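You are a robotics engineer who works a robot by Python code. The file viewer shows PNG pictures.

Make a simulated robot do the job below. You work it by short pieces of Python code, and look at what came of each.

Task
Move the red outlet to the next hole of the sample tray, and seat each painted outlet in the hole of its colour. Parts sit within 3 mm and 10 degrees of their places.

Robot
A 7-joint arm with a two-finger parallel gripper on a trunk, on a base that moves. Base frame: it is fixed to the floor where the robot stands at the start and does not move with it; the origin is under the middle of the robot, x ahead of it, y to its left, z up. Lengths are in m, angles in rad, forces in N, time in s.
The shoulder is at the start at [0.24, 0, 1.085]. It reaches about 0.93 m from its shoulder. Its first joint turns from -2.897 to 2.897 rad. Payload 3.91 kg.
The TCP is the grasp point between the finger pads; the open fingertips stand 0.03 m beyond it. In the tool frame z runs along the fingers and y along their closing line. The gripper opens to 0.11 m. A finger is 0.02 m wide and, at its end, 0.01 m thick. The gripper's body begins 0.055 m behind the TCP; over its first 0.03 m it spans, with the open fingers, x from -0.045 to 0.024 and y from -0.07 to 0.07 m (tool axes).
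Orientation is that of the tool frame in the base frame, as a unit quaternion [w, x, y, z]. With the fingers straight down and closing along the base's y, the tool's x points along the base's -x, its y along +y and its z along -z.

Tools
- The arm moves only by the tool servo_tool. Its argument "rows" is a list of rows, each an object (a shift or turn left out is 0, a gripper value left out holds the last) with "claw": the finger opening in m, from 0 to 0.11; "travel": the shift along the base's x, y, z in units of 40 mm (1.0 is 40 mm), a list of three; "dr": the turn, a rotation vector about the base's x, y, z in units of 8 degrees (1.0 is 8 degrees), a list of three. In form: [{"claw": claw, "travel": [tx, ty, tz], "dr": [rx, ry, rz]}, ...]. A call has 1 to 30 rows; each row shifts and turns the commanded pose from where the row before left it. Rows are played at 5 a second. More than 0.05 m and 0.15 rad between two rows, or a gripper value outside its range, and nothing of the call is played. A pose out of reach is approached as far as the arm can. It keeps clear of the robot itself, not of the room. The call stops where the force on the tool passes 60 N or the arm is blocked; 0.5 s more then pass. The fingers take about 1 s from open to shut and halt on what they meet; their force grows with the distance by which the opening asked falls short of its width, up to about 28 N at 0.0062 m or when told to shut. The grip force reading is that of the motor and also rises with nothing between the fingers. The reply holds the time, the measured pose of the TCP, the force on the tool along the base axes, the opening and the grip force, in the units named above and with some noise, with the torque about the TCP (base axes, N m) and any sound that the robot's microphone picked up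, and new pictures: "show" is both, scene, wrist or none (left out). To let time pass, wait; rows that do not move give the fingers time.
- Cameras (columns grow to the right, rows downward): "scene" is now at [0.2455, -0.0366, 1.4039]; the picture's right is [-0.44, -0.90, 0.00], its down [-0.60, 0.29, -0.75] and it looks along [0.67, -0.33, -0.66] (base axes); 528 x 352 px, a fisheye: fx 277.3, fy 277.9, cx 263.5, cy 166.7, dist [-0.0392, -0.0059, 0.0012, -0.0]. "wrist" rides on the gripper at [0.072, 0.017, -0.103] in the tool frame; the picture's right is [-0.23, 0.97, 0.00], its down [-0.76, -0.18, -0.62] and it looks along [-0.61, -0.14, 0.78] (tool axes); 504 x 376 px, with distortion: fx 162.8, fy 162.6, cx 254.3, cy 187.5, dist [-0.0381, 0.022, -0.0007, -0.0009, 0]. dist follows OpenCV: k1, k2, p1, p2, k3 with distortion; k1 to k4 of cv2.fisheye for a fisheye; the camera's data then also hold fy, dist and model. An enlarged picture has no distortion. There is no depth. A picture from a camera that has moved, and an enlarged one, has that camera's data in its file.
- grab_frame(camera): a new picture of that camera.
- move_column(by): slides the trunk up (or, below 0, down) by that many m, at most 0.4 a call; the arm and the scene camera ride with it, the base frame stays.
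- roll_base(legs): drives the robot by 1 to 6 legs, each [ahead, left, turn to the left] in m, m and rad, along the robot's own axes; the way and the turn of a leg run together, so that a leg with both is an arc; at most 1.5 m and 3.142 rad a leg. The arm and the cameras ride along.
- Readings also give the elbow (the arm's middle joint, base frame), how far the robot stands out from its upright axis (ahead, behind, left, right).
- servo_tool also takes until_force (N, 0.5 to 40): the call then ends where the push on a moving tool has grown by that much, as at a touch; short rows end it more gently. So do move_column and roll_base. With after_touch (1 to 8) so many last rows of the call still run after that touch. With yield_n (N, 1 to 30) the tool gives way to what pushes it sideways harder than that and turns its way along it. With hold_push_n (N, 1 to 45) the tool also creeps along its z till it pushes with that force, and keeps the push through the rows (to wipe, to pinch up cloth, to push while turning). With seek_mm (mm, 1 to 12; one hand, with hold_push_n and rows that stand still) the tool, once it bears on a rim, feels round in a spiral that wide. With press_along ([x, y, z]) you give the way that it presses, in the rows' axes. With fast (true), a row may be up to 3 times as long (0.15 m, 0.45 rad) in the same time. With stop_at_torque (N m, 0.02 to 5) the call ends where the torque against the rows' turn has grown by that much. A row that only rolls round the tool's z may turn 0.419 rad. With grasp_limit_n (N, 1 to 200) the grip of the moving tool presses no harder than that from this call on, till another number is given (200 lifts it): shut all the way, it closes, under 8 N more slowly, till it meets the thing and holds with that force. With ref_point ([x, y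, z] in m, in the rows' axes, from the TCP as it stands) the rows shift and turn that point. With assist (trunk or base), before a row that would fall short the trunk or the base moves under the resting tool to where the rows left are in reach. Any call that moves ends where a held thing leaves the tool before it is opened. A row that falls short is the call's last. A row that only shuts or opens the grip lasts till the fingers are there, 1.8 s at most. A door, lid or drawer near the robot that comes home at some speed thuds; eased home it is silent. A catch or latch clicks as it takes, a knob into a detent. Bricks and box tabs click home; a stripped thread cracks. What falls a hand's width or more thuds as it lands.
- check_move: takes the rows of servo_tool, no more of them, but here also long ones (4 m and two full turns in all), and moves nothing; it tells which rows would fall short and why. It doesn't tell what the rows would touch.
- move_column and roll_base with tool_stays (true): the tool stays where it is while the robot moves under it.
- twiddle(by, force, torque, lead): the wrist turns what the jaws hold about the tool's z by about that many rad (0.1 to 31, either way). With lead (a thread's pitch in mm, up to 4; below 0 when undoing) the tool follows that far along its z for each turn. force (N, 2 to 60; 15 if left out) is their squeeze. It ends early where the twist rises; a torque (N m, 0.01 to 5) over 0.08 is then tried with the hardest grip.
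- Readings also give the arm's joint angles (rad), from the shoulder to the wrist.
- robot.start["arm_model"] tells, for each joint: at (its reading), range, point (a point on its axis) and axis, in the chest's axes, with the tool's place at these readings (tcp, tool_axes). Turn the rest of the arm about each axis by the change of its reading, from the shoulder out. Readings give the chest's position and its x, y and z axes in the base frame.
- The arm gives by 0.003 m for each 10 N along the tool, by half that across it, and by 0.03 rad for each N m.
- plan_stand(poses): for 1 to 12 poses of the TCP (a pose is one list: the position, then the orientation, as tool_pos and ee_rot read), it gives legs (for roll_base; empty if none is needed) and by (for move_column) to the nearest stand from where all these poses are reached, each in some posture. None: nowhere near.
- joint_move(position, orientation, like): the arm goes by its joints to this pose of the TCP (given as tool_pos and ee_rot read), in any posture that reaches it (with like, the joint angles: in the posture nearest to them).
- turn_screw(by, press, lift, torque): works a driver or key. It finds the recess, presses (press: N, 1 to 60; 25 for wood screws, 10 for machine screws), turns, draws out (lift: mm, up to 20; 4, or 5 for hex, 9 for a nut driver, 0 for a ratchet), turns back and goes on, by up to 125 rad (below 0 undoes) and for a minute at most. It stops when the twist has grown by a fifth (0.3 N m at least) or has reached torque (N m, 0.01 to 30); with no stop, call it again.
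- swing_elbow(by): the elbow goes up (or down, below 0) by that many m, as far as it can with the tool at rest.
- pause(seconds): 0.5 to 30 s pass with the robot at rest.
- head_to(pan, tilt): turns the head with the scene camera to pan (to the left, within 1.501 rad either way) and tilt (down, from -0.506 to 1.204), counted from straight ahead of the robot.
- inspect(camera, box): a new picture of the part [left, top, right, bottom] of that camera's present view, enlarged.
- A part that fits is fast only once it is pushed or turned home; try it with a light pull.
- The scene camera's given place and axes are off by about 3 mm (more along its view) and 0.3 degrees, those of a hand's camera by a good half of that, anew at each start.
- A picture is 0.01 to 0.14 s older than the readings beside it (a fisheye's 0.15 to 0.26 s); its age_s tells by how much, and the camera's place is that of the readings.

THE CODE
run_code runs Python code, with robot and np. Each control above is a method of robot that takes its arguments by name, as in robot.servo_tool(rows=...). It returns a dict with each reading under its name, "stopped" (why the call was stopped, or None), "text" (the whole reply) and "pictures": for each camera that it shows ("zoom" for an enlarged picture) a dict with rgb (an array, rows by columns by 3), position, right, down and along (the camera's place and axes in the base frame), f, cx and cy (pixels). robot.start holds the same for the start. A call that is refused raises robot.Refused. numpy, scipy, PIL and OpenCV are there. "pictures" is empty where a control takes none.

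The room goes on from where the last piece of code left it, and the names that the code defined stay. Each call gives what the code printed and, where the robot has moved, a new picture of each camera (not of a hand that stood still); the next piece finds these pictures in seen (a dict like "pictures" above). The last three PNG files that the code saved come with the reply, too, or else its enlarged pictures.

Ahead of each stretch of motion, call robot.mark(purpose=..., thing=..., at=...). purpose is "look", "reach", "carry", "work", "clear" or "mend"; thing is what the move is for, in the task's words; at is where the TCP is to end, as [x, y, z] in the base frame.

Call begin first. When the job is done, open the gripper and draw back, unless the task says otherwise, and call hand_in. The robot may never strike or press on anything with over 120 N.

Request:
begin()

```text
The code runs in /workdir/runs/start0.
t: 0.0
tool_pos: [0.389, -0.2821, 1.2092]
ee_rot: [0.0, 0.0, 1.0, 0.0]
contact_force: [-0.7, 0.3, -0.1]
torque: [0.0, 0.0, 0.03]
gripper_width: 0.1099
gripper_force: 0.2
joint angles: [-0.103, 2.044, 0.892, 1.96, 0.831, 1.922, 0.979]
elbow: [0.5532, 0.004, 1.2684]
trunk travel left (down, up): [-0.6, 0.082]
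robot x, y, heading: [0.0004, 0.0008, 0.001]
stands out: [0.63, 0.34, 0.34, 0.353]
chest position: [0.1406, 0.0008, 1.0856]
chest axes: [[1.0, 0.0, 0.0], [0.0, 1.0, 0.0], [0.0, 0.0, 1.0]]
head pan, tilt: [-0.452, 0.726]
at 0 s; pictures: scene, wrist
```

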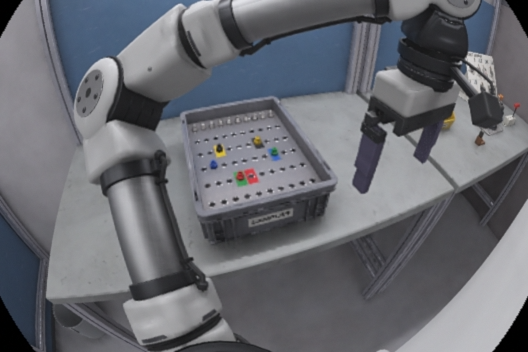

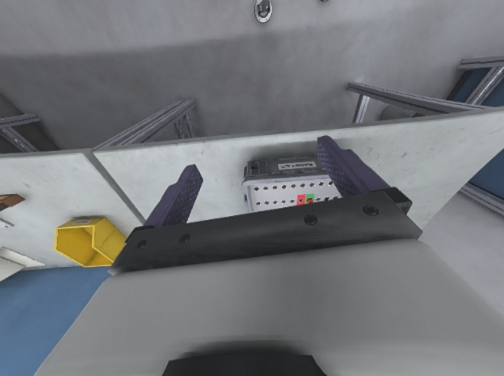

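```python
print(robot.start.keys())
print(robot.start['text'] if 'text' in robot.start else '')
print(robot.start['arm_model'])
for k,v in robot.start['pictures'].items():
    print(k,{a:b for a,b in v.items() if a!='rgb'})
r=robot.inspect(camera='scene',box=[170,85,350,245])
print(r['text'])
r2=robot.inspect(camera='scene',box=[200,125,290,195])
print({a:b for a,b in r2['pictures']['zoom'].items() if a!='rgb'}, r2['pictures']['zoom']['rgb'].shape)
```

```text
dict_keys(['stopped', 'text', 't', 'tool_pos', 'ee_rot', 'contact_force', 'torque', 'gripper_width', 'gripper_force', 'joint angles', 'elbow', 'trunk travel left (down, up)', 'robot x, y, heading', 'stands out', 'chest position', 'chest axes', 'head pan, tilt', 'pictures', 'arm_model'])
t: 0.0
tool_pos: [0.389, -0.2821, 1.2092]
ee_rot: [0.0, 0.0, 1.0, 0.0]
contact_force: [-0.7, 0.3, -0.1]
torque: [0.0, 0.0, 0.03]
gripper_width: 0.1099
gripper_force: 0.2
joint angles: [-0.103, 2.044, 0.892, 1.96, 0.831, 1.922, 0.979]
elbow: [0.5532, 0.004, 1.2684]
trunk travel left (down, up): [-0.6, 0.082]
robot x, y, heading: [0.0004, 0.0008, 0.001]
stands out: [0.63, 0.34, 0.34, 0.353]
chest position: [0.1406, 0.0008, 1.0856]
chest axes: [[1.0, 0.0, 0.0], [0.0, 1.0, 0.0], [0.0, 0.0, 1.0]]
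head pan, tilt: [-0.452, 0.726]
{'at': [-0.1035, 2.04378, 0.89239, 1.95983, 0.83025, 1.92178, 0.97878], 'range': [[-2.86234, 2.86234], [-1.15192, 2.16421], [-2.56563, 2.56563], [0.03491, 2.56563], [-2.86234, 2.86234], [-2.00713, 2.00713], [-3.00197, 3.00197]], 'point': [[0.1, 0.0, 0.1], [0.1, 0.0, 0.0], [0.1956, 0.0099, 0.0492], [0.4116, 0.0047, 0.1837], [0.3773, -0.0927, 0.2457], [0.2489, -0.2834, 0.3299], [0.2489, -0.2834, 0.2599]], 'axis': [[0.0, 0.0, -1.0], [0.1033, -0.9946, 0.0], [0.8855, 0.092, 0.4555], [0.4176, -0.5876, -0.6931], [-0.5245, -0.7787, 0.3442], [0.8294, -0.5587, -0.0002], [-0.0003, -0.0002, -1.0]], 'slides': [False, False, False, False, False, False, False], 'tcp': [0.2489, -0.2834, 0.1249], 'tool_axes': [[-1.0, 0.0007, 0.0003], [0.0007, 1.0, -0.0002], [-0.0003, -0.0002, -1.0]]}
scene {'position': array([ 0.2455, -0.0366,  1.4039]), 'right': array([-0.4364, -0.8997,  0.    ]), 'down': array([-0.597 ,  0.2896, -0.7481]), 'along': array([ 0.6731, -0.3265, -0.6636]), 'f': 277.3, 'cx': 263.5, 'cy': 166.7, 'fy': 277.9, 'dist': array([-0.0392, -0.0059,  0.0012, -0.    ]), 'model': 'fisheye', 'age_s': 0.186}
wrist {'position': array([ 0.3159, -0.2653,  1.3142]), 'right': array([ 0.2265,  0.974 , -0.    ]), 'down': array([ 0.7628, -0.1774,  0.6219]), 'along': array([ 0.6058, -0.1408, -0.7831]), 'f': 162.8, 'cx': 254.3, 'cy': 187.5, 'fy': 162.6, 'dist': array([-0.0381,  0.022 , -0.0007, -0.0009,  0.    ]), 'model': 'radial', 'age_s': 0.043}
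2.72 times; it has an f, cx and cy of its own
{'position': array([ 0.2455, -0.0366,  1.4039]), 'right': array([-0.4364, -0.8997,  0.    ]), 'down': array([-0.597 ,  0.2896, -0.7481]), 'along': array([ 0.6731, -0.3265, -0.6636]), 'f': 1588.0, 'cx': 373.9, 'cy': 303.6, 'age_s': 0.186} (528, 528, 3)
at 0 s; pictures: 002_zoom.png, 003_zoom.png
```

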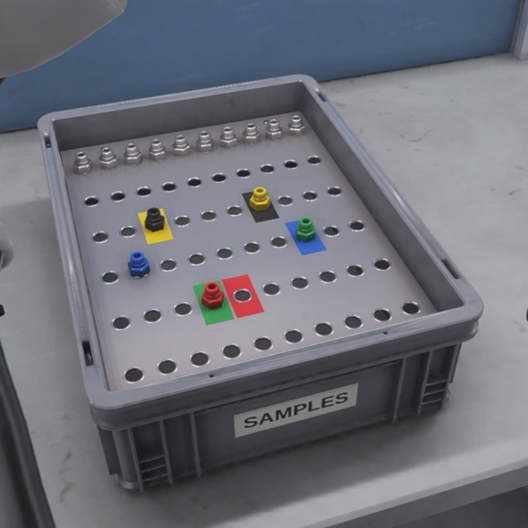

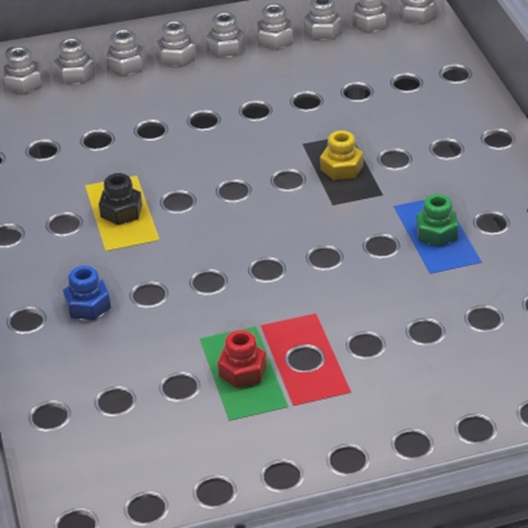

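```python
import cv2
from PIL import Image
def zoom(cam,box,name=None):
    r=robot.inspect(camera=cam,box=box)
    p=r['pictures']['zoom']
    if name: Image.fromarray(p['rgb']).save(name)
    return p
def ray(p,u,v):
    x=(u-p['cx'])/p['f']; y=(v-p['cy'])/p.get('fy',p['f'])
    if 'dist' in p:
        K=np.array([[p['f'],0,p['cx']],[0,p['fy'],p['cy']],[0,0,1.]])
        pt=np.array([[[u,v]]],float)
        if p['model']=='fisheye': x,y=cv2.fisheye.undistortPoints(pt,K,np.array(p['dist'],float))[0,0]
        else: x,y=cv2.undistortPoints(pt,K,np.array(p['dist'],float))[0,0]
    d=p['along']+x*p['right']+y*p['down']
    return np.array(p['position'],float), d/np.linalg.norm(d)
def onz(p,u,v,z):
    o,d=ray(p,u,v); return o+d*(z-o[2])/d[2]
def proj(p,X):
    X=np.array(X,float)-p['position']
    c=np.array([X@p['right'],X@p['down'],X@p['along']])
    if 'dist' in p:
        K=np.array([[p['f'],0,p['cx']],[0,p['fy'],p['cy']],[0,0,1.]])
        if p['model']=='fisheye': return cv2.fisheye.projectPoints(c.reshape(1,1,3),np.zeros(3),np.zeros(3),K,np.array(p['dist'],float))[0][0,0]
        return cv2.projectPoints(c.reshape(1,1,3),np.zeros(3),np.zeros(3),K,np.array(p['dist'],float))[0][0,0]
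    return np.array([p['cx']+p['f']*c[0]/c[2],p['cy']+p['f']*c[1]/c[2]])
def tri(rays):
    A=np.zeros((3,3));b=np.zeros(3)
    for o,d in rays:
        M=np.eye(3)-np.outer(d,d);A+=M;b+=M@o
    X=np.linalg.solve(A,b)
    return X,[np.linalg.norm(np.cross(X-o,d)) for o,d in rays]
zs=zoom('scene',[185,105,325,215],'zs.png')
zw=zoom('wrist',[240,150,350,220],'zw.png')
zr=zoom('scene',[226,160,266,194],'zr.png')
print(zs['rgb'].shape,zw['rgb'].shape,zr['rgb'].shape)
```

```text
(528, 528, 3) (376, 504, 3) (528, 528, 3)
at 0 s; pictures: zs.png, zw.png, zr.png
```

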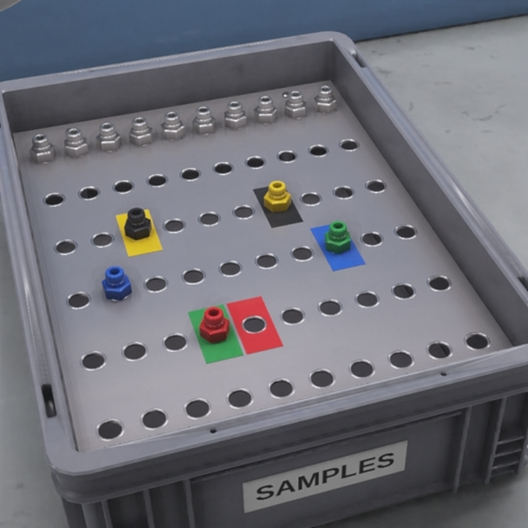

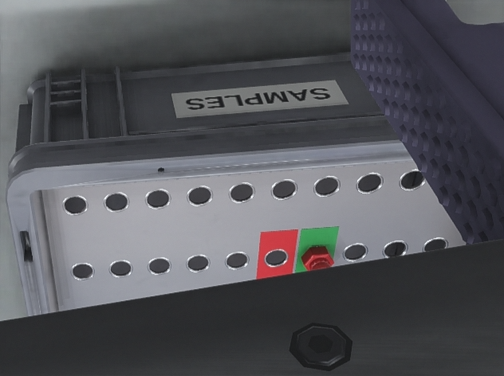

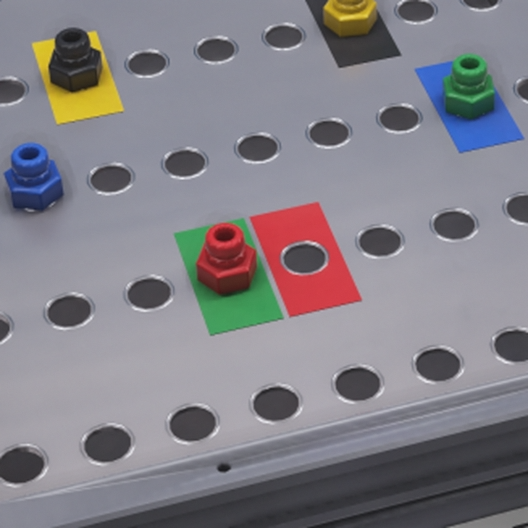

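```python
from scipy import ndimage as ni
from scipy.optimize import least_squares
def hole_c(p,u,v,rad=14):
    # centre of bright rim ellipse / dark region by threshold
    g=cv2.cvtColor(p['rgb'],cv2.COLOR_RGB2GRAY).astype(float)
    u0,v0=int(round(u)),int(round(v))
    sub=g[v0-rad:v0+rad+1,u0-rad:u0+rad+1]
    S=4
    sub=cv2.resize(sub,None,fx=S,fy=S,interpolation=cv2.INTER_CUBIC)
    c=sub.shape[0]//2
    dark=np.median(sub[c-2*S:c+2*S,c-2*S:c+2*S]); hi=np.percentile(sub,80)
    m=sub<dark+0.6*(hi-dark)
    l,n=ni.label(m); k=l[c,c]
    if k==0: return None
    mm=ni.binary_fill_holes(l==k)
    cy,cx=ni.center_of_mass(mm)
    return np.array([u0-rad+(cx+.5)/S-.5,v0-rad+(cy+.5)/S-.5]),mm.sum()/S/S
S_obs={}
rows={0:[(110,429),(154,419),(197,409),(240,399),(281,388),(322,378),(362,369),(401,360),(439,350),(477,341)],
1:[(92,360),(134,351),(175,342),None,(254,324),(292,316),(330,307),(367,299),(403,291),(439,283)],
2:[(78,300),None,(155,284),(193,276),(230,268),(266,261),(302,253),None,(371,239),(405,232)],
3:[(65,247),(102,240),None,(174,226),(209,219),(243,212),None,(311,199),(344,192),(376,186)],
4:[(54,199),(89,193),(123,187),(157,180),(190,174),(223,168),(255,162),(287,156),(318,150),(349,145)]}
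for i,rw in rows.items():
    for j,q in enumerate(rw):
        if q: S_obs[(i,j)]=hole_c(zs,*q)[0]
W_obs={}
wr={0:[(75,205),(116,201),(158,198),(200,195),(242,192),(284,189),(327,186),(369,183)],1:[(82,271),(120,268),(159,266),(198,263),(237,260),(276,257),None,(355,252),(395,249)]}
for i,rw in wr.items():
    for j,q in enumerate(rw):
        if q: W_obs[(i,9-j)]=hole_c(zw,*q)[0]
for k in W_obs:
    X,e=tri([ray(zs,*S_obs[k]),ray(zw,*W_obs[k])]); print(k,X.round(4),np.round(e,4))
def grid(P,i,j):
    x0,y0,z0,th,a,b=P
    return np.array([x0+i*a*np.cos(th)+j*b*np.sin(th), y0+i*a*np.sin(th)-j*b*np.cos(th), z0])
def res(P):
    r=[proj(zs,grid(P,*k))-v for k,v in S_obs.items()]+[proj(zw,grid(P,*k))-v for k,v in W_obs.items()]
    return np.concatenate(r)
s=least_squares(res,[0.6,-0.1,0.9,0,0.05,0.025]); print(s.x, np.std(s.fun)); G=s.x
for i in range(5):
    print(i,[onz(zs,*S_obs[(i,j)],G[2])[:2].round(4).tolist() for j in (0,9)])
```

```text
(0, 9) [ 0.582  -0.3207  0.9811] [0.0025 0.0025]
(0, 8) [ 0.5868 -0.2969  0.9794] [0.0027 0.0027]
(0, 7) [ 0.5909 -0.273   0.9784] [0.0027 0.0027]
(0, 6) [ 0.5949 -0.2489  0.9775] [0.0028 0.0028]
(0, 5) [ 0.5989 -0.2247  0.9766] [0.0028 0.0028]
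(0, 4) [ 0.6029 -0.2003  0.9758] [0.0029 0.0029]
(0, 3) [ 0.6068 -0.1759  0.975 ] [0.0029 0.0029]
(0, 2) [ 0.6107 -0.1514  0.9743] [0.003 0.003]
(1, 9) [ 0.6363 -0.3281  0.9809] [0.0032 0.0032]
(1, 8) [ 0.6417 -0.3044  0.9789] [0.0033 0.0033]
(1, 7) [ 0.6458 -0.2804  0.978 ] [0.0034 0.0034]
(1, 6) [ 0.6498 -0.2563  0.9772] [0.0034 0.0034]
(1, 5) [ 0.6539 -0.2321  0.9764] [0.0034 0.0034]
(1, 4) [ 0.658  -0.2078  0.9756] [0.0035 0.0035]
(1, 2) [ 0.6658 -0.1588  0.9743] [0.0035 0.0035]
(1, 1) [ 0.671  -0.1342  0.9746] [0.002 0.002]
[ 0.61651423 -0.10139906  0.97625565 -0.14041421  0.05753312  0.02485157] 2.2651402310738873
0 [[0.6196, -0.1017], [0.5891, -0.3249]]
1 [[0.6755, -0.1094], [0.6451, -0.3329]]
2 [[0.7315, -0.117], [0.7012, -0.3404]]
3 [[0.7875, -0.1246], [0.7572, -0.3484]]
4 [[0.8434, -0.1323], [0.8132, -0.3561]]
at 0 s; pictures: none, as the robot has not moved
```

```python
cells={'red':(1,3),'green':(2,7),'blue':(2,1),'black':(3,2),'yellow':(3,6)}
sc=robot.start['pictures']['scene']
Z={}
ims=[]
for n,k in cells.items():
    u,v=proj(sc,grid(G,*k)+[0,0,0.008])
    Z[n]=zoom('scene',[int(u-12),int(v-12),int(u+12),int(v+12)])
    ims.append(Z[n]['rgb'])
    print(n,grid(G,*k).round(4),Z[n]['f'])
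u,v=proj(sc,grid(G,5,4)+[0,0,0.008]); Z['steel']=zoom('scene',[int(u-12),int(v-12),int(u+12),int(v+12)]); ims.append(Z['steel']['rgb'])
Image.fromarray(np.vstack([np.hstack(ims[:3]),np.hstack(ims[3:])])).save('outlets.png')
zw2=zoom('wrist',[295,188,325,210],'zw2.png')
```

```text
red [ 0.663  -0.1833  0.9763] 1969.7
green [ 0.7061 -0.2898  0.9763] 1969.7
blue [ 0.727  -0.1421  0.9763] 1969.7
black [ 0.7805 -0.1748  0.9763] 1969.7
yellow [ 0.7665 -0.2732  0.9763] 1969.7
at 0 s; pictures: outlets.png, zw2.png
```

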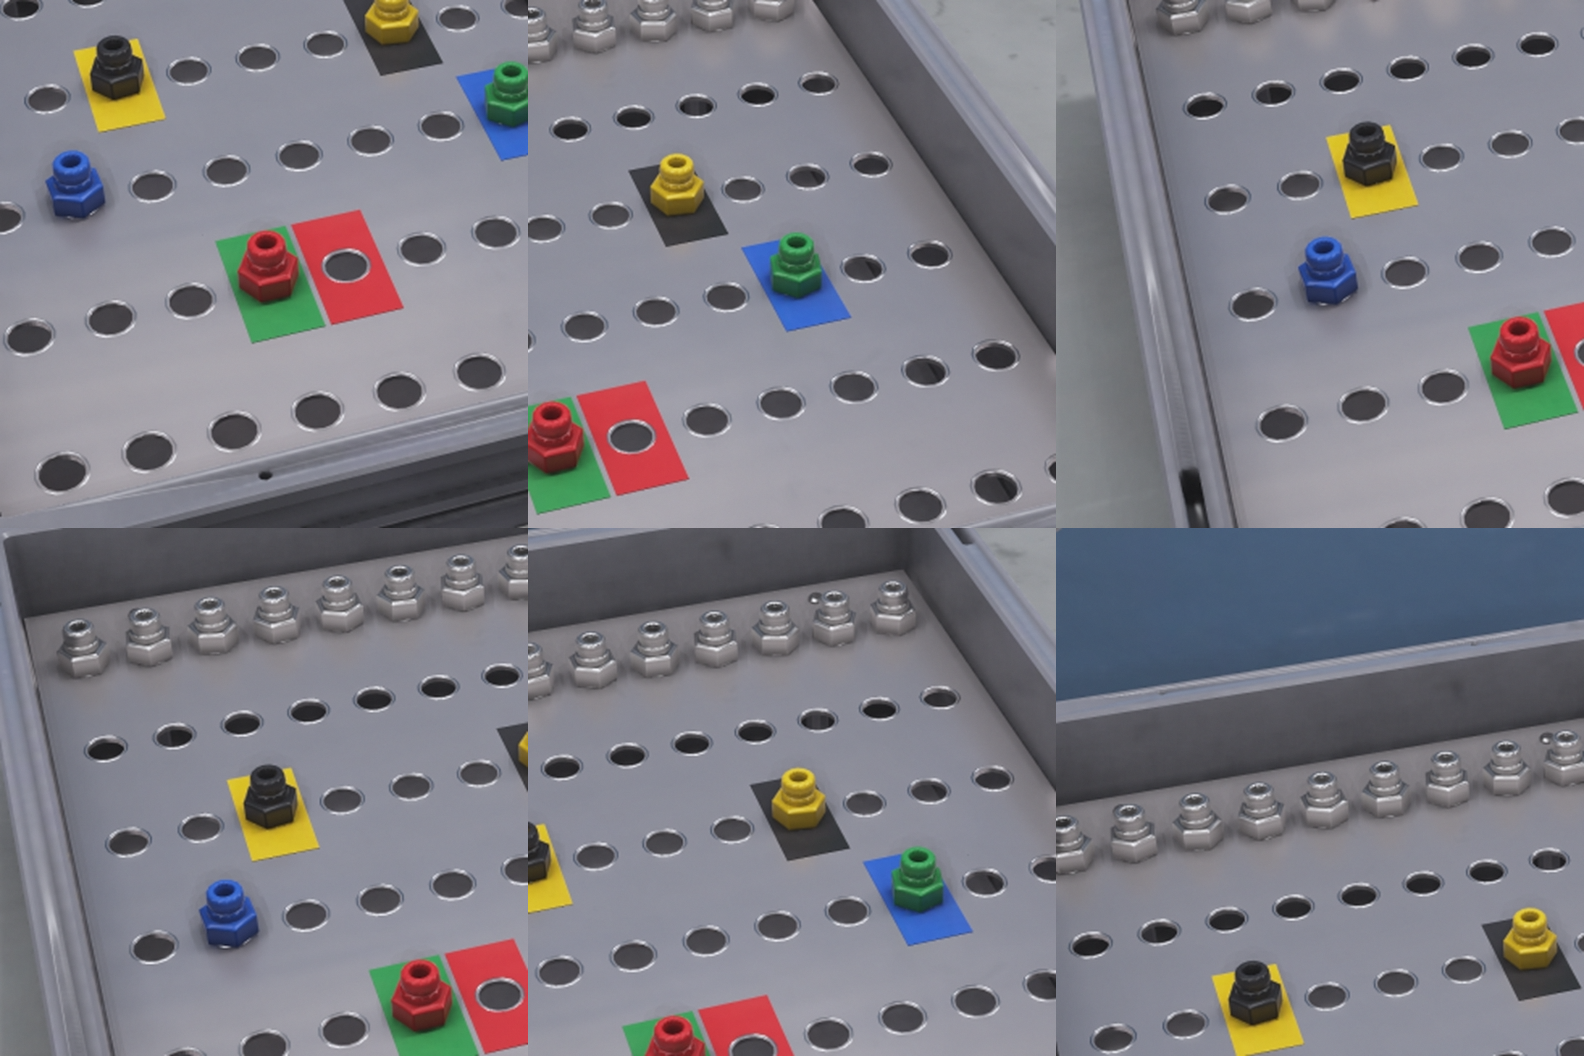

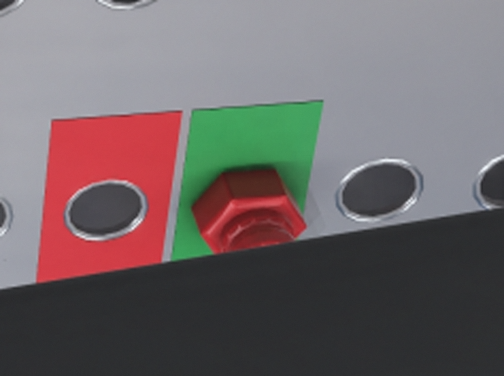

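```python
# scene-only grid fit at fixed z
def res2(P):
    PP=[P[0],P[1],0.977,P[2],P[3],P[4]]
    return np.concatenate([proj(zs,grid(PP,*k))-v for k,v in S_obs.items()])
s=least_squares(res2,[0.6,-0.1,0,0.05,0.025]); GS=np.array([s.x[0],s.x[1],0.977,*s.x[2:]]); print(GS,np.std(s.fun))
def model_lines(c,th,af=0.017,h=0.007,H=0.017,dt=0.011):
    R=af/2/np.cos(np.pi/6)
    a=th+np.pi/6+np.arange(7)*np.pi/3
    lo=[c+[R*np.cos(t),R*np.sin(t),0] for t in a]; hi=[q+[0,0,h] for q in lo]
    top=[c+[dt/2*np.cos(t),dt/2*np.sin(t),H] for t in np.linspace(0,2*np.pi,25)]
    return [lo,hi,top]+[[lo[i],hi[i]] for i in range(6)]
def crop(p,c,lines=(),half=55,S=5):
    u,v=proj(p,c); u=int(u);v=int(v)
    M=np.array([[S,0,-(u-half)*S],[0,S,-(v-half)*S]],float)
    im=cv2.warpAffine(p['rgb'],M,(2*half*S,2*half*S),flags=cv2.INTER_CUBIC)
    for L in lines:
        pts=np.array([(proj(p,q)-[u-half,v-half])*S for q in L])
        cv2.polylines(im,[np.round(pts).astype(np.int32)],False,(255,255,255),1,cv2.LINE_AA)
    return im
a=[];b=[]
for n,k in cells.items():
    c=grid(GS,*k)
    a.append(crop(Z[n],c+[0,0,0.007],half=45,S=4)); b.append(crop(Z[n],c+[0,0,0.007],model_lines(c,GS[3]),half=45,S=4))
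Image.fromarray(np.vstack([np.hstack(a),np.hstack(b)])).save('ov.png')
```

```text
[ 0.61919161 -0.10161975  0.977      -0.13634724  0.0564117   0.02498701] 0.2036392252022527
at 0 s; pictures: ov.png
```

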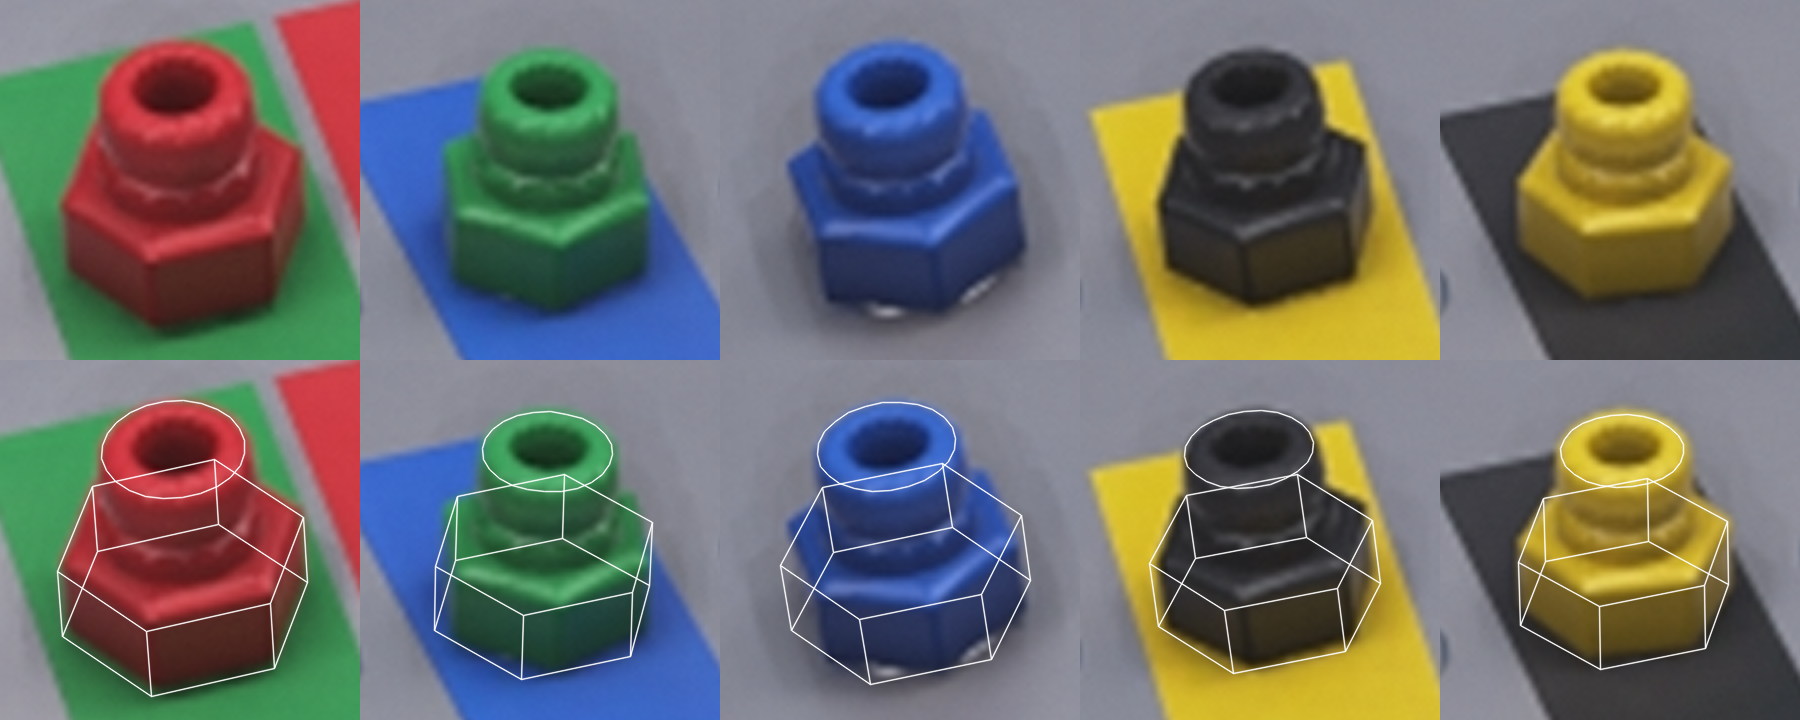

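```python
clk={'red':[(68,277),(157,328),(272,305),(303,235)],'green':[(452,277),(553,314),(648,270)],'blue':[(828,303),(937,312),(1025,250)],'black':[(1167,268),(1252,305),(1355,278)],'yellow':[(1523,255),(1590,298),(1697,287),(1730,228)]}
yaw={};b=[]
for idx,(n,k) in enumerate(cells.items()):
    c=grid(GS,*k); p=Z[n]; u,v=proj(p,c+[0,0,0.007]); u=int(u);v=int(v)
    P=np.array([onz(p,(x-360*idx)/4+u-45,y/4+v-45,0.977) for x,y in clk[n]])
    def rs(q):
        R=q[3]
        return np.concatenate([P[i,:2]-(c[:2]+q[:2]+R*np.array([np.cos(q[2]+i*np.pi/3),np.sin(q[2]+i*np.pi/3)])) for i in range(len(P))])
    s=least_squares(rs,[0,0,2,0.009])
    t=(s.x[2]+np.pi/6-GS[3]+np.pi/6)%(np.pi/3)-np.pi/6
    yaw[n]=t
    print(n,(s.x[:2]*1000).round(2),'flat normal vs tray deg',np.degrees(t).round(1),'AF',(s.x[3]*np.sqrt(3)*1000).round(2))
    b.append(crop(p,c+[0,0,0.007],model_lines(c+[*s.x[:2],0],GS[3]+t,af=0.016,h=0.008,H=0.0175),half=45,S=4))
Image.fromarray(np.hstack(b)).save('ov.png')
# crate rim
r=zoom('scene',[170,85,350,245]); zc=r
```

```text
red [-0.52 -0.12] flat normal vs tray deg -1.8 AF 15.64
green [ 0.93 -0.78] flat normal vs tray deg 14.9 AF 17.03
blue [ 0.47 -0.07] flat normal vs tray deg -25.5 AF 16.35
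black [ 0.62 -0.51] flat normal vs tray deg 7.3 AF 16.45
yellow [ 0.41 -0.42] flat normal vs tray deg -6.2 AF 16.34
at 0 s; pictures: ov.png
```

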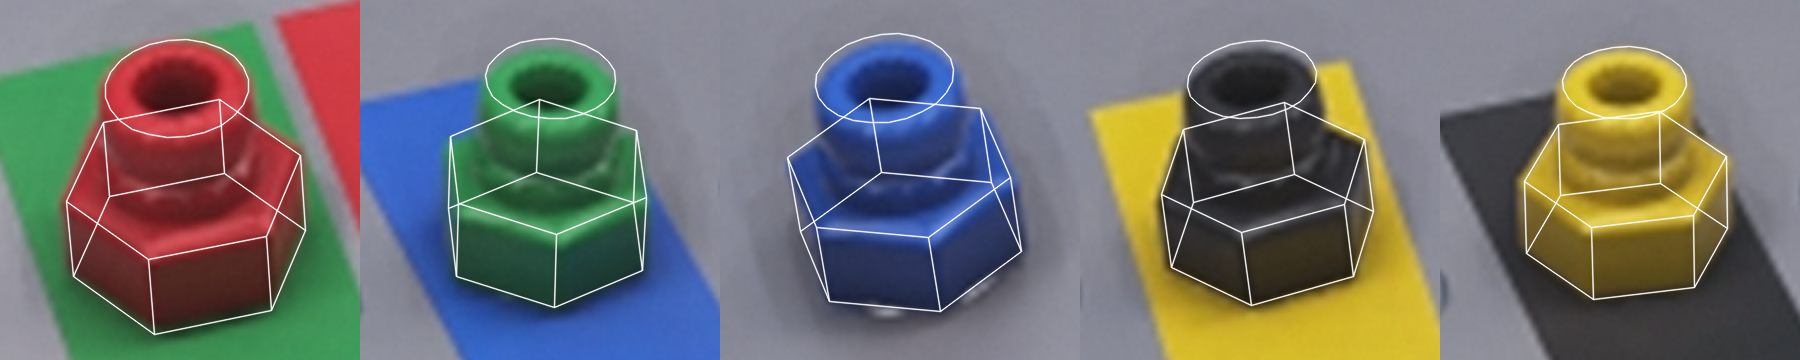

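```python
from scipy.spatial.transform import Rotation as Rot
print(tri([ray(zs,443,374),ray(zw,161,170)]))
def q2R(q): return Rot.from_quat([q[1],q[2],q[3],q[0]])
def R2q(R): x,y,z,w=R.as_quat(); return [w,x,y,z]
R0=q2R([0,0,1,0])
def Ryaw(a): return Rot.from_rotvec([0,0,a])*R0
state={'r':robot.start}
def pose(): return np.array(state['r']['tool_pos'],float), q2R(state['r']['ee_rot'])
def mkrows(p0,Ra,wps):
    rows=[];p=np.array(p0,float);R=Ra
    for q,Rq,c in wps:
        row={'travel':((np.array(q)-p)/0.04).tolist(),'dr':((Rq*R.inv()).as_rotvec()/np.radians(8)).tolist()}
        if c is not None: row['claw']=float(c)
        rows.append(row);p=np.array(q,float);R=Rq
    return rows
p0,Ra=pose()
for sgn in (1,-1):
    wps=[]
    for n,k in cells.items():
        Rq=Ryaw(sgn*np.pi/2+GS[3]+yaw[n])
        wps+= [(grid(GS,*k)+[0,0,0.08],Rq,None),(grid(GS,*k)+[0,0,0.03],Rq,None),(grid(GS,*k)+[0,0,0.08],Rq,None)]
    print(sgn,robot.check_move(rows=mkrows(p0,Ra,wps))['text'])
```

```text
(array([ 0.54238262, -0.26766656,  1.01512051]), [np.float64(0.0019896099547361775), np.float64(0.001989609954736425)])
1 every row is in reach
-1 would fall short: row 1, 2, 3, 4, 5, 6, 7, 8, 9, 10, 11, 12, 13, 14, 15 (row 1: joint 6, 7 at its end (1 is at the shoulder); short by 0.059 m and 0.314 rad; another posture of the arm reaches the last pose; with assist the robot looks for a place from which the rows are in reach)
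at 0 s; pictures: scene, wrist
```

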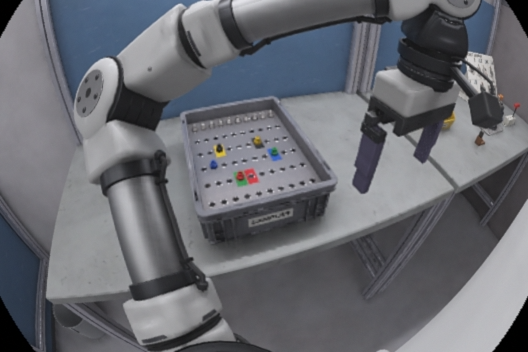

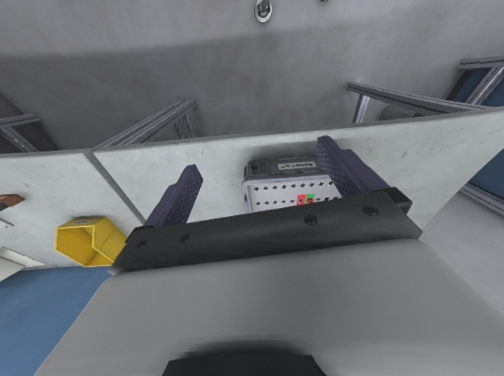

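```python
from scipy.spatial.transform import Slerp
cmd={'p':pose()[0],'R':pose()[1],'c':0.11}
def smooth(t): return t*t*(3-2*t)
def bez(P,t):
    P=[np.array(q,float) for q in P]
    while len(P)>1: P=[a*(1-t)+b*t for a,b in zip(P[:-1],P[1:])]
    return P[0]
def path(ctrl,R1,n,c1=None,start=None,Rs=None,c0=None):
    P=[cmd['p'] if start is None else start]+list(ctrl)
    ts=np.linspace(0,1,200); pts=np.array([bez(P,t) for t in ts]); L=np.r_[0,np.cumsum(np.linalg.norm(np.diff(pts,axis=0),axis=1))]
    Rs=cmd['R'] if Rs is None else Rs
    sl=Slerp([0,1],Rot.concatenate([Rs,R1]))
    c0=cmd['c'] if c0 is None else c0
    w=[]
    for i in range(1,n+1):
        s=smooth(i/n); t=np.interp(s*L[-1],L,ts)
        w.append((bez(P,t),sl(s),None if c1 is None else c0+(c1-c0)*min(1,i/n*1.3)))
    return w
log=[]
def go(wps,**kw):
    rows=mkrows(cmd['p'],cmd['R'],wps)
    r=robot.servo_tool(rows=rows,**kw); state['r']=r; log.append(r)
    if r['stopped']:
        cmd['p'],cmd['R']=pose()
    else:
        cmd['p']=np.array(wps[-1][0],float); cmd['R']=wps[-1][1]
    for w in wps:
        if w[2] is not None: cmd['c']=w[2]
    p,R=pose()
    print('t',r['t'],'stopped',r['stopped'],'pos',p,'err mm',((p-wps[-1][0])*1000).round(1),'rot err deg',np.degrees((R*wps[-1][1].inv()).as_rotvec()).round(2),'F',r['contact_force'],'w',r['gripper_width'],r['gripper_force'])
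    return r
def Rg(n): return Ryaw(np.pi/2+GS[3]+(yaw[n] if isinstance(n,str) else n))
tgt=grid(GS,*cells['red'])+[0,0,0.075]
w=path([tgt+[-0.05,-0.02,0.12],tgt],Rg('red'),17,0.038)
print(max(np.linalg.norm(r['travel']) for r in mkrows(cmd['p'],cmd['R'],w))*0.04,max(np.linalg.norm(r['dr']) for r in mkrows(cmd['p'],cmd['R'],w))*np.radians(8))
robot.mark(purpose='reach',thing='red outlet',at=tgt.tolist())
r=go(w)
print(r['text'])
```

```text
0.03048009042105103 0.12371153120510911
t 3.8 stopped None pos [ 0.6658 -0.1869  1.0534] err mm [ 0.9 -3.3  1.4] rot err deg [-0.15  0.17  0.17] F [0.0, 0.6, -0.1] w 0.0382 0.0
t: 3.8
tool_pos: [0.6658, -0.1869, 1.0534]
ee_rot: [-0.002, -0.647, 0.763, 0.0]
contact_force: [0.0, 0.6, -0.1]
torque: [-0.02, 0.02, 0.03]
gripper_width: 0.0382
gripper_force: 0.0
joint angles: [-0.552, 1.847, 1.328, 1.829, 1.234, 1.723, 0.398]
elbow: [0.5506, 0.1498, 1.19]
joints allow a turn about the tool's z of: [2.618, -3.491]
trunk travel left (down, up): [-0.6, 0.082]
robot x, y, heading: [0.0004, 0.0008, 0.001]
stands out: [0.725, 0.34, 0.34, 0.34]
chest position: [0.1406, 0.0008, 1.0856]
chest axes: [[1.0, 0.0, -0.0001], [0.0, 1.0, 0.0], [0.0001, 0.0, 1.0]]
head pan, tilt: [-0.452, 0.726]
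at 4 s; pictures: scene, wrist
```

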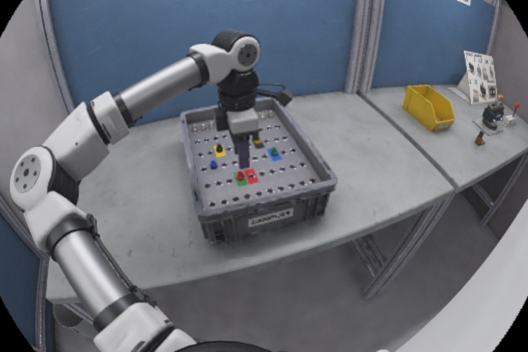

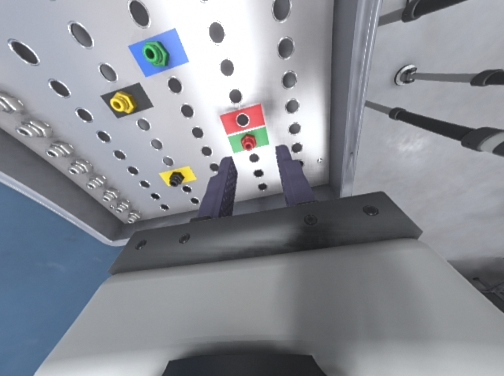

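```python
r=robot.grab_frame(camera='wrist'); print({k:v for k,v in r.items() if k!='pictures'})
print({a:b for a,b in r['pictures']['wrist'].items() if a!='rgb'})
print({a:b for a,b in seen['wrist'].items() if a!='rgb'})
wA=zoom('wrist',[130,10,330,210],'wA.png')
wB=zoom('wrist',[205,100,305,190],'wB.png')
sB=zoom('scene',[205,120,293,208],'sB.png')
print({a:b for a,b in wA.items() if a!='rgb'})
```

```text
{'stopped': None, 'text': 'taken', 'taken': ''}
{'position': array([ 0.6367, -0.2542,  1.1576]), 'right': array([-0.9235,  0.3836,  0.0025]), 'down': array([0.3025, 0.7244, 0.6194]), 'along': array([ 0.2359,  0.5728, -0.785 ]), 'f': 162.8, 'cx': 254.3, 'cy': 187.5, 'fy': 162.6, 'dist': array([-0.0381,  0.022 , -0.0007, -0.0009,  0.    ]), 'model': 'radial', 'age_s': 0.048}
{'position': array([ 0.6367, -0.2542,  1.1576]), 'right': array([-0.9235,  0.3836,  0.0025]), 'down': array([0.3025, 0.7244, 0.6194]), 'along': array([ 0.2359,  0.5728, -0.785 ]), 'f': 162.8, 'cx': 254.3, 'cy': 187.5, 'fy': 162.6, 'dist': array([-0.0381,  0.022 , -0.0007, -0.0009,  0.    ]), 'model': 'radial', 'age_s': 0.048}
{'position': array([ 0.6367, -0.2542,  1.1576]), 'right': array([-0.9235,  0.3836,  0.0025]), 'down': array([0.3025, 0.7244, 0.6194]), 'along': array([ 0.2359,  0.5728, -0.785 ]), 'f': 302.5, 'cx': 297.6, 'cy': 333.7, 'age_s': 0.048}
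at 4 s; pictures: wA.png, wB.png, sB.png
```

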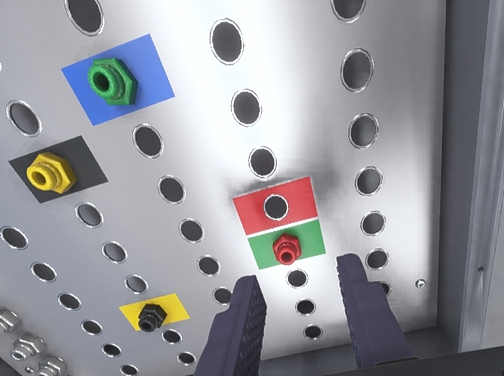

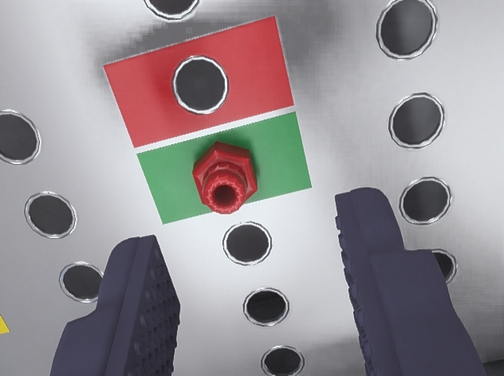

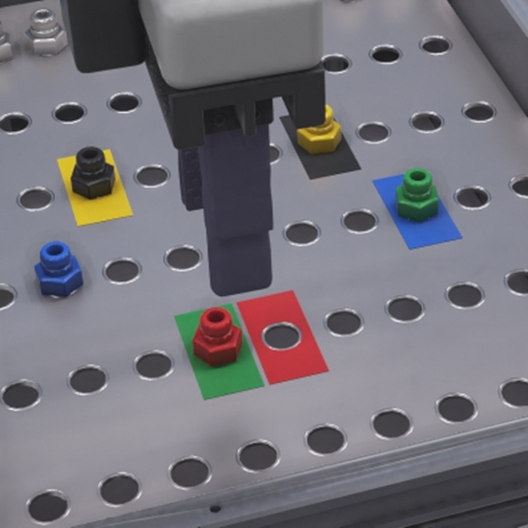

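```python
def projN(p,X):
    X=np.array(X,float).reshape(-1,3)-p['position']
    c=np.stack([X@p['right'],X@p['down'],X@p['along']],1)
    x=c[:,0]/c[:,2];y=c[:,1]/c[:,2]
    if 'dist' in p:
        d=p['dist']
        if p['model']=='fisheye':
            r=np.hypot(x,y);t=np.arctan(r);td=t*(1+d[0]*t**2+d[1]*t**4+d[2]*t**6+d[3]*t**8);x=x*td/r;y=y*td/r
        else:
            r2=x*x+y*y;k=1+d[0]*r2+d[1]*r2**2+d[4]*r2**3
            x,y=x*k+2*d[2]*x*y+d[3]*(r2+2*x*x),y*k+d[2]*(r2+2*y*y)+2*d[3]*x*y
    return np.stack([p['cx']+p['f']*x,p['cy']+p.get('fy',p['f'])*y],1)
def rect(p,c,half=0.014,res=0.0002):
    n=int(round(half/res)); a=np.arange(-n,n+1)*res
    X,Y=np.meshgrid(a,a)
    P=np.stack([c[0]+X.ravel(),c[1]+Y.ravel(),np.full(X.size,c[2])],1)
    uv=projN(p,P).astype(np.float32); H,W=p['rgb'].shape[:2]
    im=cv2.remap(p['rgb'],uv[:,0].reshape(X.shape),uv[:,1].reshape(X.shape),cv2.INTER_CUBIC)
    ok=(uv[:,0]>=0)&(uv[:,0]<W-1)&(uv[:,1]>=0)&(uv[:,1]<H-1)
    return im,ok.reshape(X.shape),n,res
def find_hole(p,c,search=0.007,full=False):
    im,ok,n,res=rect(p,c,half=0.009+search)
    g=im.astype(float).max(2)
    lab=im.astype(float)
    dark=(g<125)&(np.ptp(lab,axis=2)<28)&ok
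    dark=ni.binary_opening(dark,iterations=3)
    l,m=ni.label(dark)
    best=None
    for k in range(1,m+1):
        mm=ni.binary_fill_holes(l==k); A=mm.sum()*res*res
        if not 0.6e-4<A<1.6e-4: continue
        cy,cx=ni.center_of_mass(mm); d=np.hypot(cx-n,cy-n)*res
        if d<search and (best is None or d<best[0]): best=(d,cx,cy)
    if best is None: return None
    _,cx,cy=best
    gg=ni.gaussian_filter(cv2.cvtColor(im,cv2.COLOR_RGB2GRAY).astype(float),1.0)
    for it in range(2):
        ang=np.linspace(0,2*np.pi,48,endpoint=False); rr=np.arange(0.0045,0.0068,0.00005)/res
        xs=cx+np.outer(np.cos(ang),rr); ys=cy+np.outer(np.sin(ang),rr)
        if not ni.map_coordinates(ok.astype(float),[ys,xs],order=1).min()>0.99: return None
        pr=ni.map_coordinates(gg,[ys,xs],order=3); dg=np.gradient(pr,axis=1); k=dg.argmax(1)
        px=xs[np.arange(48),k];py=ys[np.arange(48),k]
        s=least_squares(lambda q:np.hypot(px-q[0],py-q[1])-q[2],[cx,cy,0.0058/res],loss='soft_l1',f_scale=0.5)
        cx,cy,R=s.x
    e=np.sqrt(np.mean(s.fun**2))*res
    if e>0.00035: return None
    X=np.array([c[0]+(cx-n)*res,c[1]+(cy-n)*res,c[2]])
    return (X,R*res,e) if full else X
occ=set(cells.values())
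def detect(p,Gd,search=0.007,verbose=False):
    obs={}
    for i in range(5):
        for j in range(10):
            if (i,j) in occ: continue
            c=grid(Gd,i,j); u,v=projN(p,c)[0]; H,W=p['rgb'].shape[:2]
            if (c-p['position'])@p['along']<0.02 or not(0<u<W and 0<v<H): continue
            f=find_hole(p,c,search,True)
            if f is None: continue
            obs[(i,j)]=projN(p,f[0])[0]
            if verbose: print((i,j),((f[0]-c)*1000).round(2)[:2],round(f[1]*1000,2),round(f[2]*1000,2))
    return obs
oA=detect(wA,GS,verbose=True)
oB=detect(wB,GS,verbose=True)
```

```text
(1, 5) [ 5.98 -2.64] 6.16 0.05
(1, 6) [ 6.19 -1.21] 6.21 0.06
(1, 7) [6.41 0.19] 6.25 0.05
(2, 3) [ 1.84 -5.17] 6.16 0.13
(2, 4) [ 2.18 -3.63] 6.18 0.13
(2, 5) [ 2.5  -2.17] 6.2 0.12
(2, 6) [ 2.78 -0.72] 6.21 0.09
(3, 3) [-1.68 -4.75] 6.22 0.17
(3, 5) [-1.03 -1.69] 6.26 0.13
(3, 7) [-0.39  1.14] 6.24 0.13
(4, 3) [-5.21 -4.19] 6.12 0.18
(4, 4) [-4.84 -2.67] 6.15 0.14
(4, 5) [-4.47 -1.21] 6.2 0.14
(1, 4) [ 5.73 -3.94] 6.29 0.04
(2, 3) [ 1.91 -4.95] 6.2 0.07
at 4 s; pictures: none, as the robot has not moved
```

```python
def adj(p,e):
    # e: 3 shift (camera axes), 3 rot (camera axes)
    M=np.stack([p['right'],p['down'],p['along']],1)
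    U,_,Vt=np.linalg.svd(M); M=U@Vt
    M2=M@Rot.from_rotvec(e[3:6]).as_matrix()
    q=dict(p); q['position']=p['position']+M@e[:3]; q['right'],q['down'],q['along']=M2.T
    return q
def gridN(Gd,ks): return np.array([grid(Gd,*k) for k in ks])
def bundle(views,G0,verbose=True):
    # views: (pic, obs, cam, group)
    groups=sorted({v[3] for v in views if v[2]=='wrist'})
    def unpack(x):
        return x[:6],x[6:12],x[12:18],{g:x[18+6*i:24+6*i] for i,g in enumerate(groups)}
    def f(x):
        Gd,es,ew,eg=unpack(x); r=[]
        for p,o,cam,g in views:
            q=adj(p,es) if cam=='scene' else adj(p,ew+eg[g])
            r.append(((projN(q,gridN(Gd,o.keys()))-np.array(list(o.values())))/0.4).ravel())
        r.append(es/np.r_[.003,.003,.005,[np.radians(.3)]*3]); r.append(ew/np.r_[.0017,.0017,.0025,[np.radians(.17)]*3])
        for g in groups: r.append(eg[g]/np.r_[[.0005]*3,[.0015]*3])
        return np.concatenate(r)
    s=least_squares(f,np.r_[G0,np.zeros(12+6*len(groups))],x_scale=0.001)
    Gd,es,ew,eg=unpack(s.x); C=np.linalg.inv(s.jac.T@s.jac)
    if verbose:
        print('G',Gd.round(5),'sd',np.sqrt(np.diag(C))[:6].round(4)); print('es',(es*1000).round(1),'ew',(ew*1000).round(1))
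        for g in groups: print(g,(eg[g]*1000).round(1))
        i=0
        for p,o,cam,g in views:
            print(cam,g,len(o),'rms px',(0.4*np.sqrt(np.mean(s.fun[i:i+2*len(o)]**2))).round(2)); i+=2*len(o)
    return Gd,es,ew,eg
V=[(zs,S_obs,'scene',0),(zw,W_obs,'wrist',0),(wA,oA,'wrist',1),(wB,oB,'wrist',1)]
G1,es,ew,eg=bundle(V,GS)
oA=detect(adj(wA,ew+eg[1]),G1,0.003,True);oB=detect(adj(wB,ew+eg[1]),G1,0.003,True)
oS=detect(adj(zs,es),G1,0.003); oW=detect(adj(zw,ew+eg[0]),G1,0.003)
print(len(oS),len(oW))
V=[(zs,oS,'scene',0),(zw,oW,'wrist',0),(wA,oA,'wrist',1),(wB,oB,'wrist',1)]
G1,es,ew,eg=bundle(V,G1)
```

```text
G [ 0.62694 -0.09906  0.96441 -0.13564  0.05703  0.02533] sd [0.0011 0.0008 0.0022 0.0026 0.0003 0.0001]
es [-3.5  2.4  4.8 -3.3 -1.1  0.2] ew [ 0.8  1.5 -0.  -3.9 -2.  -1.6]
0 [-0.1  0.3 -0.2 -0.5 -1.1 -0.3]
1 [ 0.1 -0.2  0.2 -0.5  0.6 -0.1]
scene 0 45 rms px 0.16
wrist 0 16 rms px 0.74
wrist 1 13 rms px 0.13
wrist 1 2 rms px 0.32
(0, 2) [ 0.26 -0.51] 6.55 0.12
(0, 3) [ 0.3  -0.33] 6.59 0.07
(0, 4) [ 0.31 -0.19] 6.67 0.07
(0, 5) [ 0.32 -0.17] 6.64 0.08
(0, 6) [ 0.32 -0.07] 6.7 0.07
(1, 1) [ 0.02 -0.5 ] 6.47 0.11
(1, 2) [ 0.02 -0.33] 6.51 0.08
(1, 4) [ 0.07 -0.13] 6.64 0.07
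(1, 5) [ 0.08 -0.05] 6.63 0.05
(1, 6) [ 0.08 -0.02] 6.68 0.06
(1, 7) [ 0.1  -0.02] 6.71 0.05
(2, 3) [-0.19 -0.14] 6.64 0.11
(2, 4) [-0.08 -0.06] 6.65 0.09
(2, 5) [-0.01 -0.05] 6.68 0.08
(2, 6) [ 0.02 -0.02] 6.68 0.06
(3, 0) [-0.43 -0.35] 6.52 0.18
(3, 1) [-0.28 -0.32] 6.63 0.18
(3, 5) [-0.17 -0.09] 6.69 0.07
(3, 7) [ 0.03 -0.09] 6.69 0.07
(4, 1) [-0.22 -0.11] 6.57 0.25
(4, 2) [-0.14 -0.06] 6.57 0.14
(4, 3) [-0.09 -0.05] 6.6 0.16
(4, 4) [ 0.01 -0.03] 6.64 0.12
(4, 5) [ 0.08 -0.06] 6.68 0.09
(0, 2) [ 0.22 -0.19] 6.73 0.07
(0, 3) [ 0.26 -0.1 ] 6.74 0.04
(1, 1) [-0.05 -0.14] 6.7 0.06
(1, 2) [-0.03 -0.03] 6.73 0.04
(1, 4) [0.05 0.05] 6.75 0.02
(2, 3) [-0.13  0.1 ] 6.7 0.07
44 15
G [ 0.62796 -0.09902  0.96367 -0.13516  0.05696  0.02536] sd [0.0011 0.0008 0.0021 0.0026 0.0003 0.0001]
es [-4.6  0.7  4.8 -5.7  0.  -0.7] ew [-0.7  1.1  0.3 -5.2  0.8  0.7]
0 [-0.2  0.1 -0.1 -0.7 -0.5  1.1]
1 [ 0.1 -0.   0.1 -0.6  0.7 -0.9]
scene 0 44 rms px 0.05
wrist 0 15 rms px 0.06
wrist 1 24 rms px 0.15
wrist 1 6 rms px 0.23
at 4 s; pictures: none, as the robot has not moved
```

```python
def draw(p,lines,S=2,col=(255,255,0)):
    im=cv2.resize(p['rgb'],None,fx=S,fy=S,interpolation=cv2.INTER_CUBIC)
    for L in lines:
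        pts=(projN(p,np.array(L))+.5)*S-.5
        cv2.polylines(im,[np.round(pts*16).astype(np.int32)],False,col,1,cv2.LINE_AA,4)
    return im
def finger_lines(P,R,w,zt=0.03):
    L=[]
    for s in (1,-1):
        q=[(0.01,s*w/2),(0.01,s*(w/2+0.01)),(-0.01,s*(w/2+0.01)),(-0.01,s*w/2),(0.01,s*w/2)]
        L.append([P+R.apply([x,y,zt]) for x,y in q])
        for x,y in q[:4]: L.append([P+R.apply([x,y,zt]),P+R.apply([x,y,0.0])])
    return L
# tool pose implied by the camera's given pose
def camR(p):
    M=np.stack([p['right'],p['down'],p['along']],1); U,_,Vt=np.linalg.svd(M); return Rot.from_matrix(U@Vt)
w0=robot.start['pictures']['wrist']
print('cam in tool, start', R0.inv().apply(w0['position']-np.array(robot.start['tool_pos'])), (R0.inv()*camR(w0)).as_matrix().T.round(4))
P,R=pose()
print('cam in tool, now', R.inv().apply(wB['position']-P), (R.inv()*camR(wB)).as_matrix().T.round(4))
a=adj(wB,ew+eg[1])
c=grid(G1,*cells['red'])
Image.fromarray(draw(a,finger_lines(P,R,0.038)+model_lines(c,G1[3]+yaw['red'],af=0.017,h=0.008,H=0.018))).save('ovw.png')
Image.fromarray(draw(adj(sB,es),finger_lines(P,R,0.038)+model_lines(c,G1[3]+yaw['red'],af=0.017,h=0.008,H=0.018))).save('ovs.png')
print(c,P,cmd['p'])
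```

```text
cam in tool, start [ 0.0731  0.0168 -0.105 ] [[-0.2265  0.974  -0.    ]
 [-0.7627 -0.1774 -0.6219]
 [-0.6057 -0.1408  0.7831]]
cam in tool, now [ 0.07146838  0.01797882 -0.10393639] [[-2.275e-01  9.738e-01 -6.000e-04]
 [-7.622e-01 -1.785e-01 -6.222e-01]
 [-6.060e-01 -1.411e-01  7.828e-01]]
[ 0.67415155 -0.18206859  0.96366731] [ 0.6658 -0.1869  1.0534] [ 0.66489067 -0.18355285  1.052     ]
at 4 s; pictures: ovw.png, ovs.png
```

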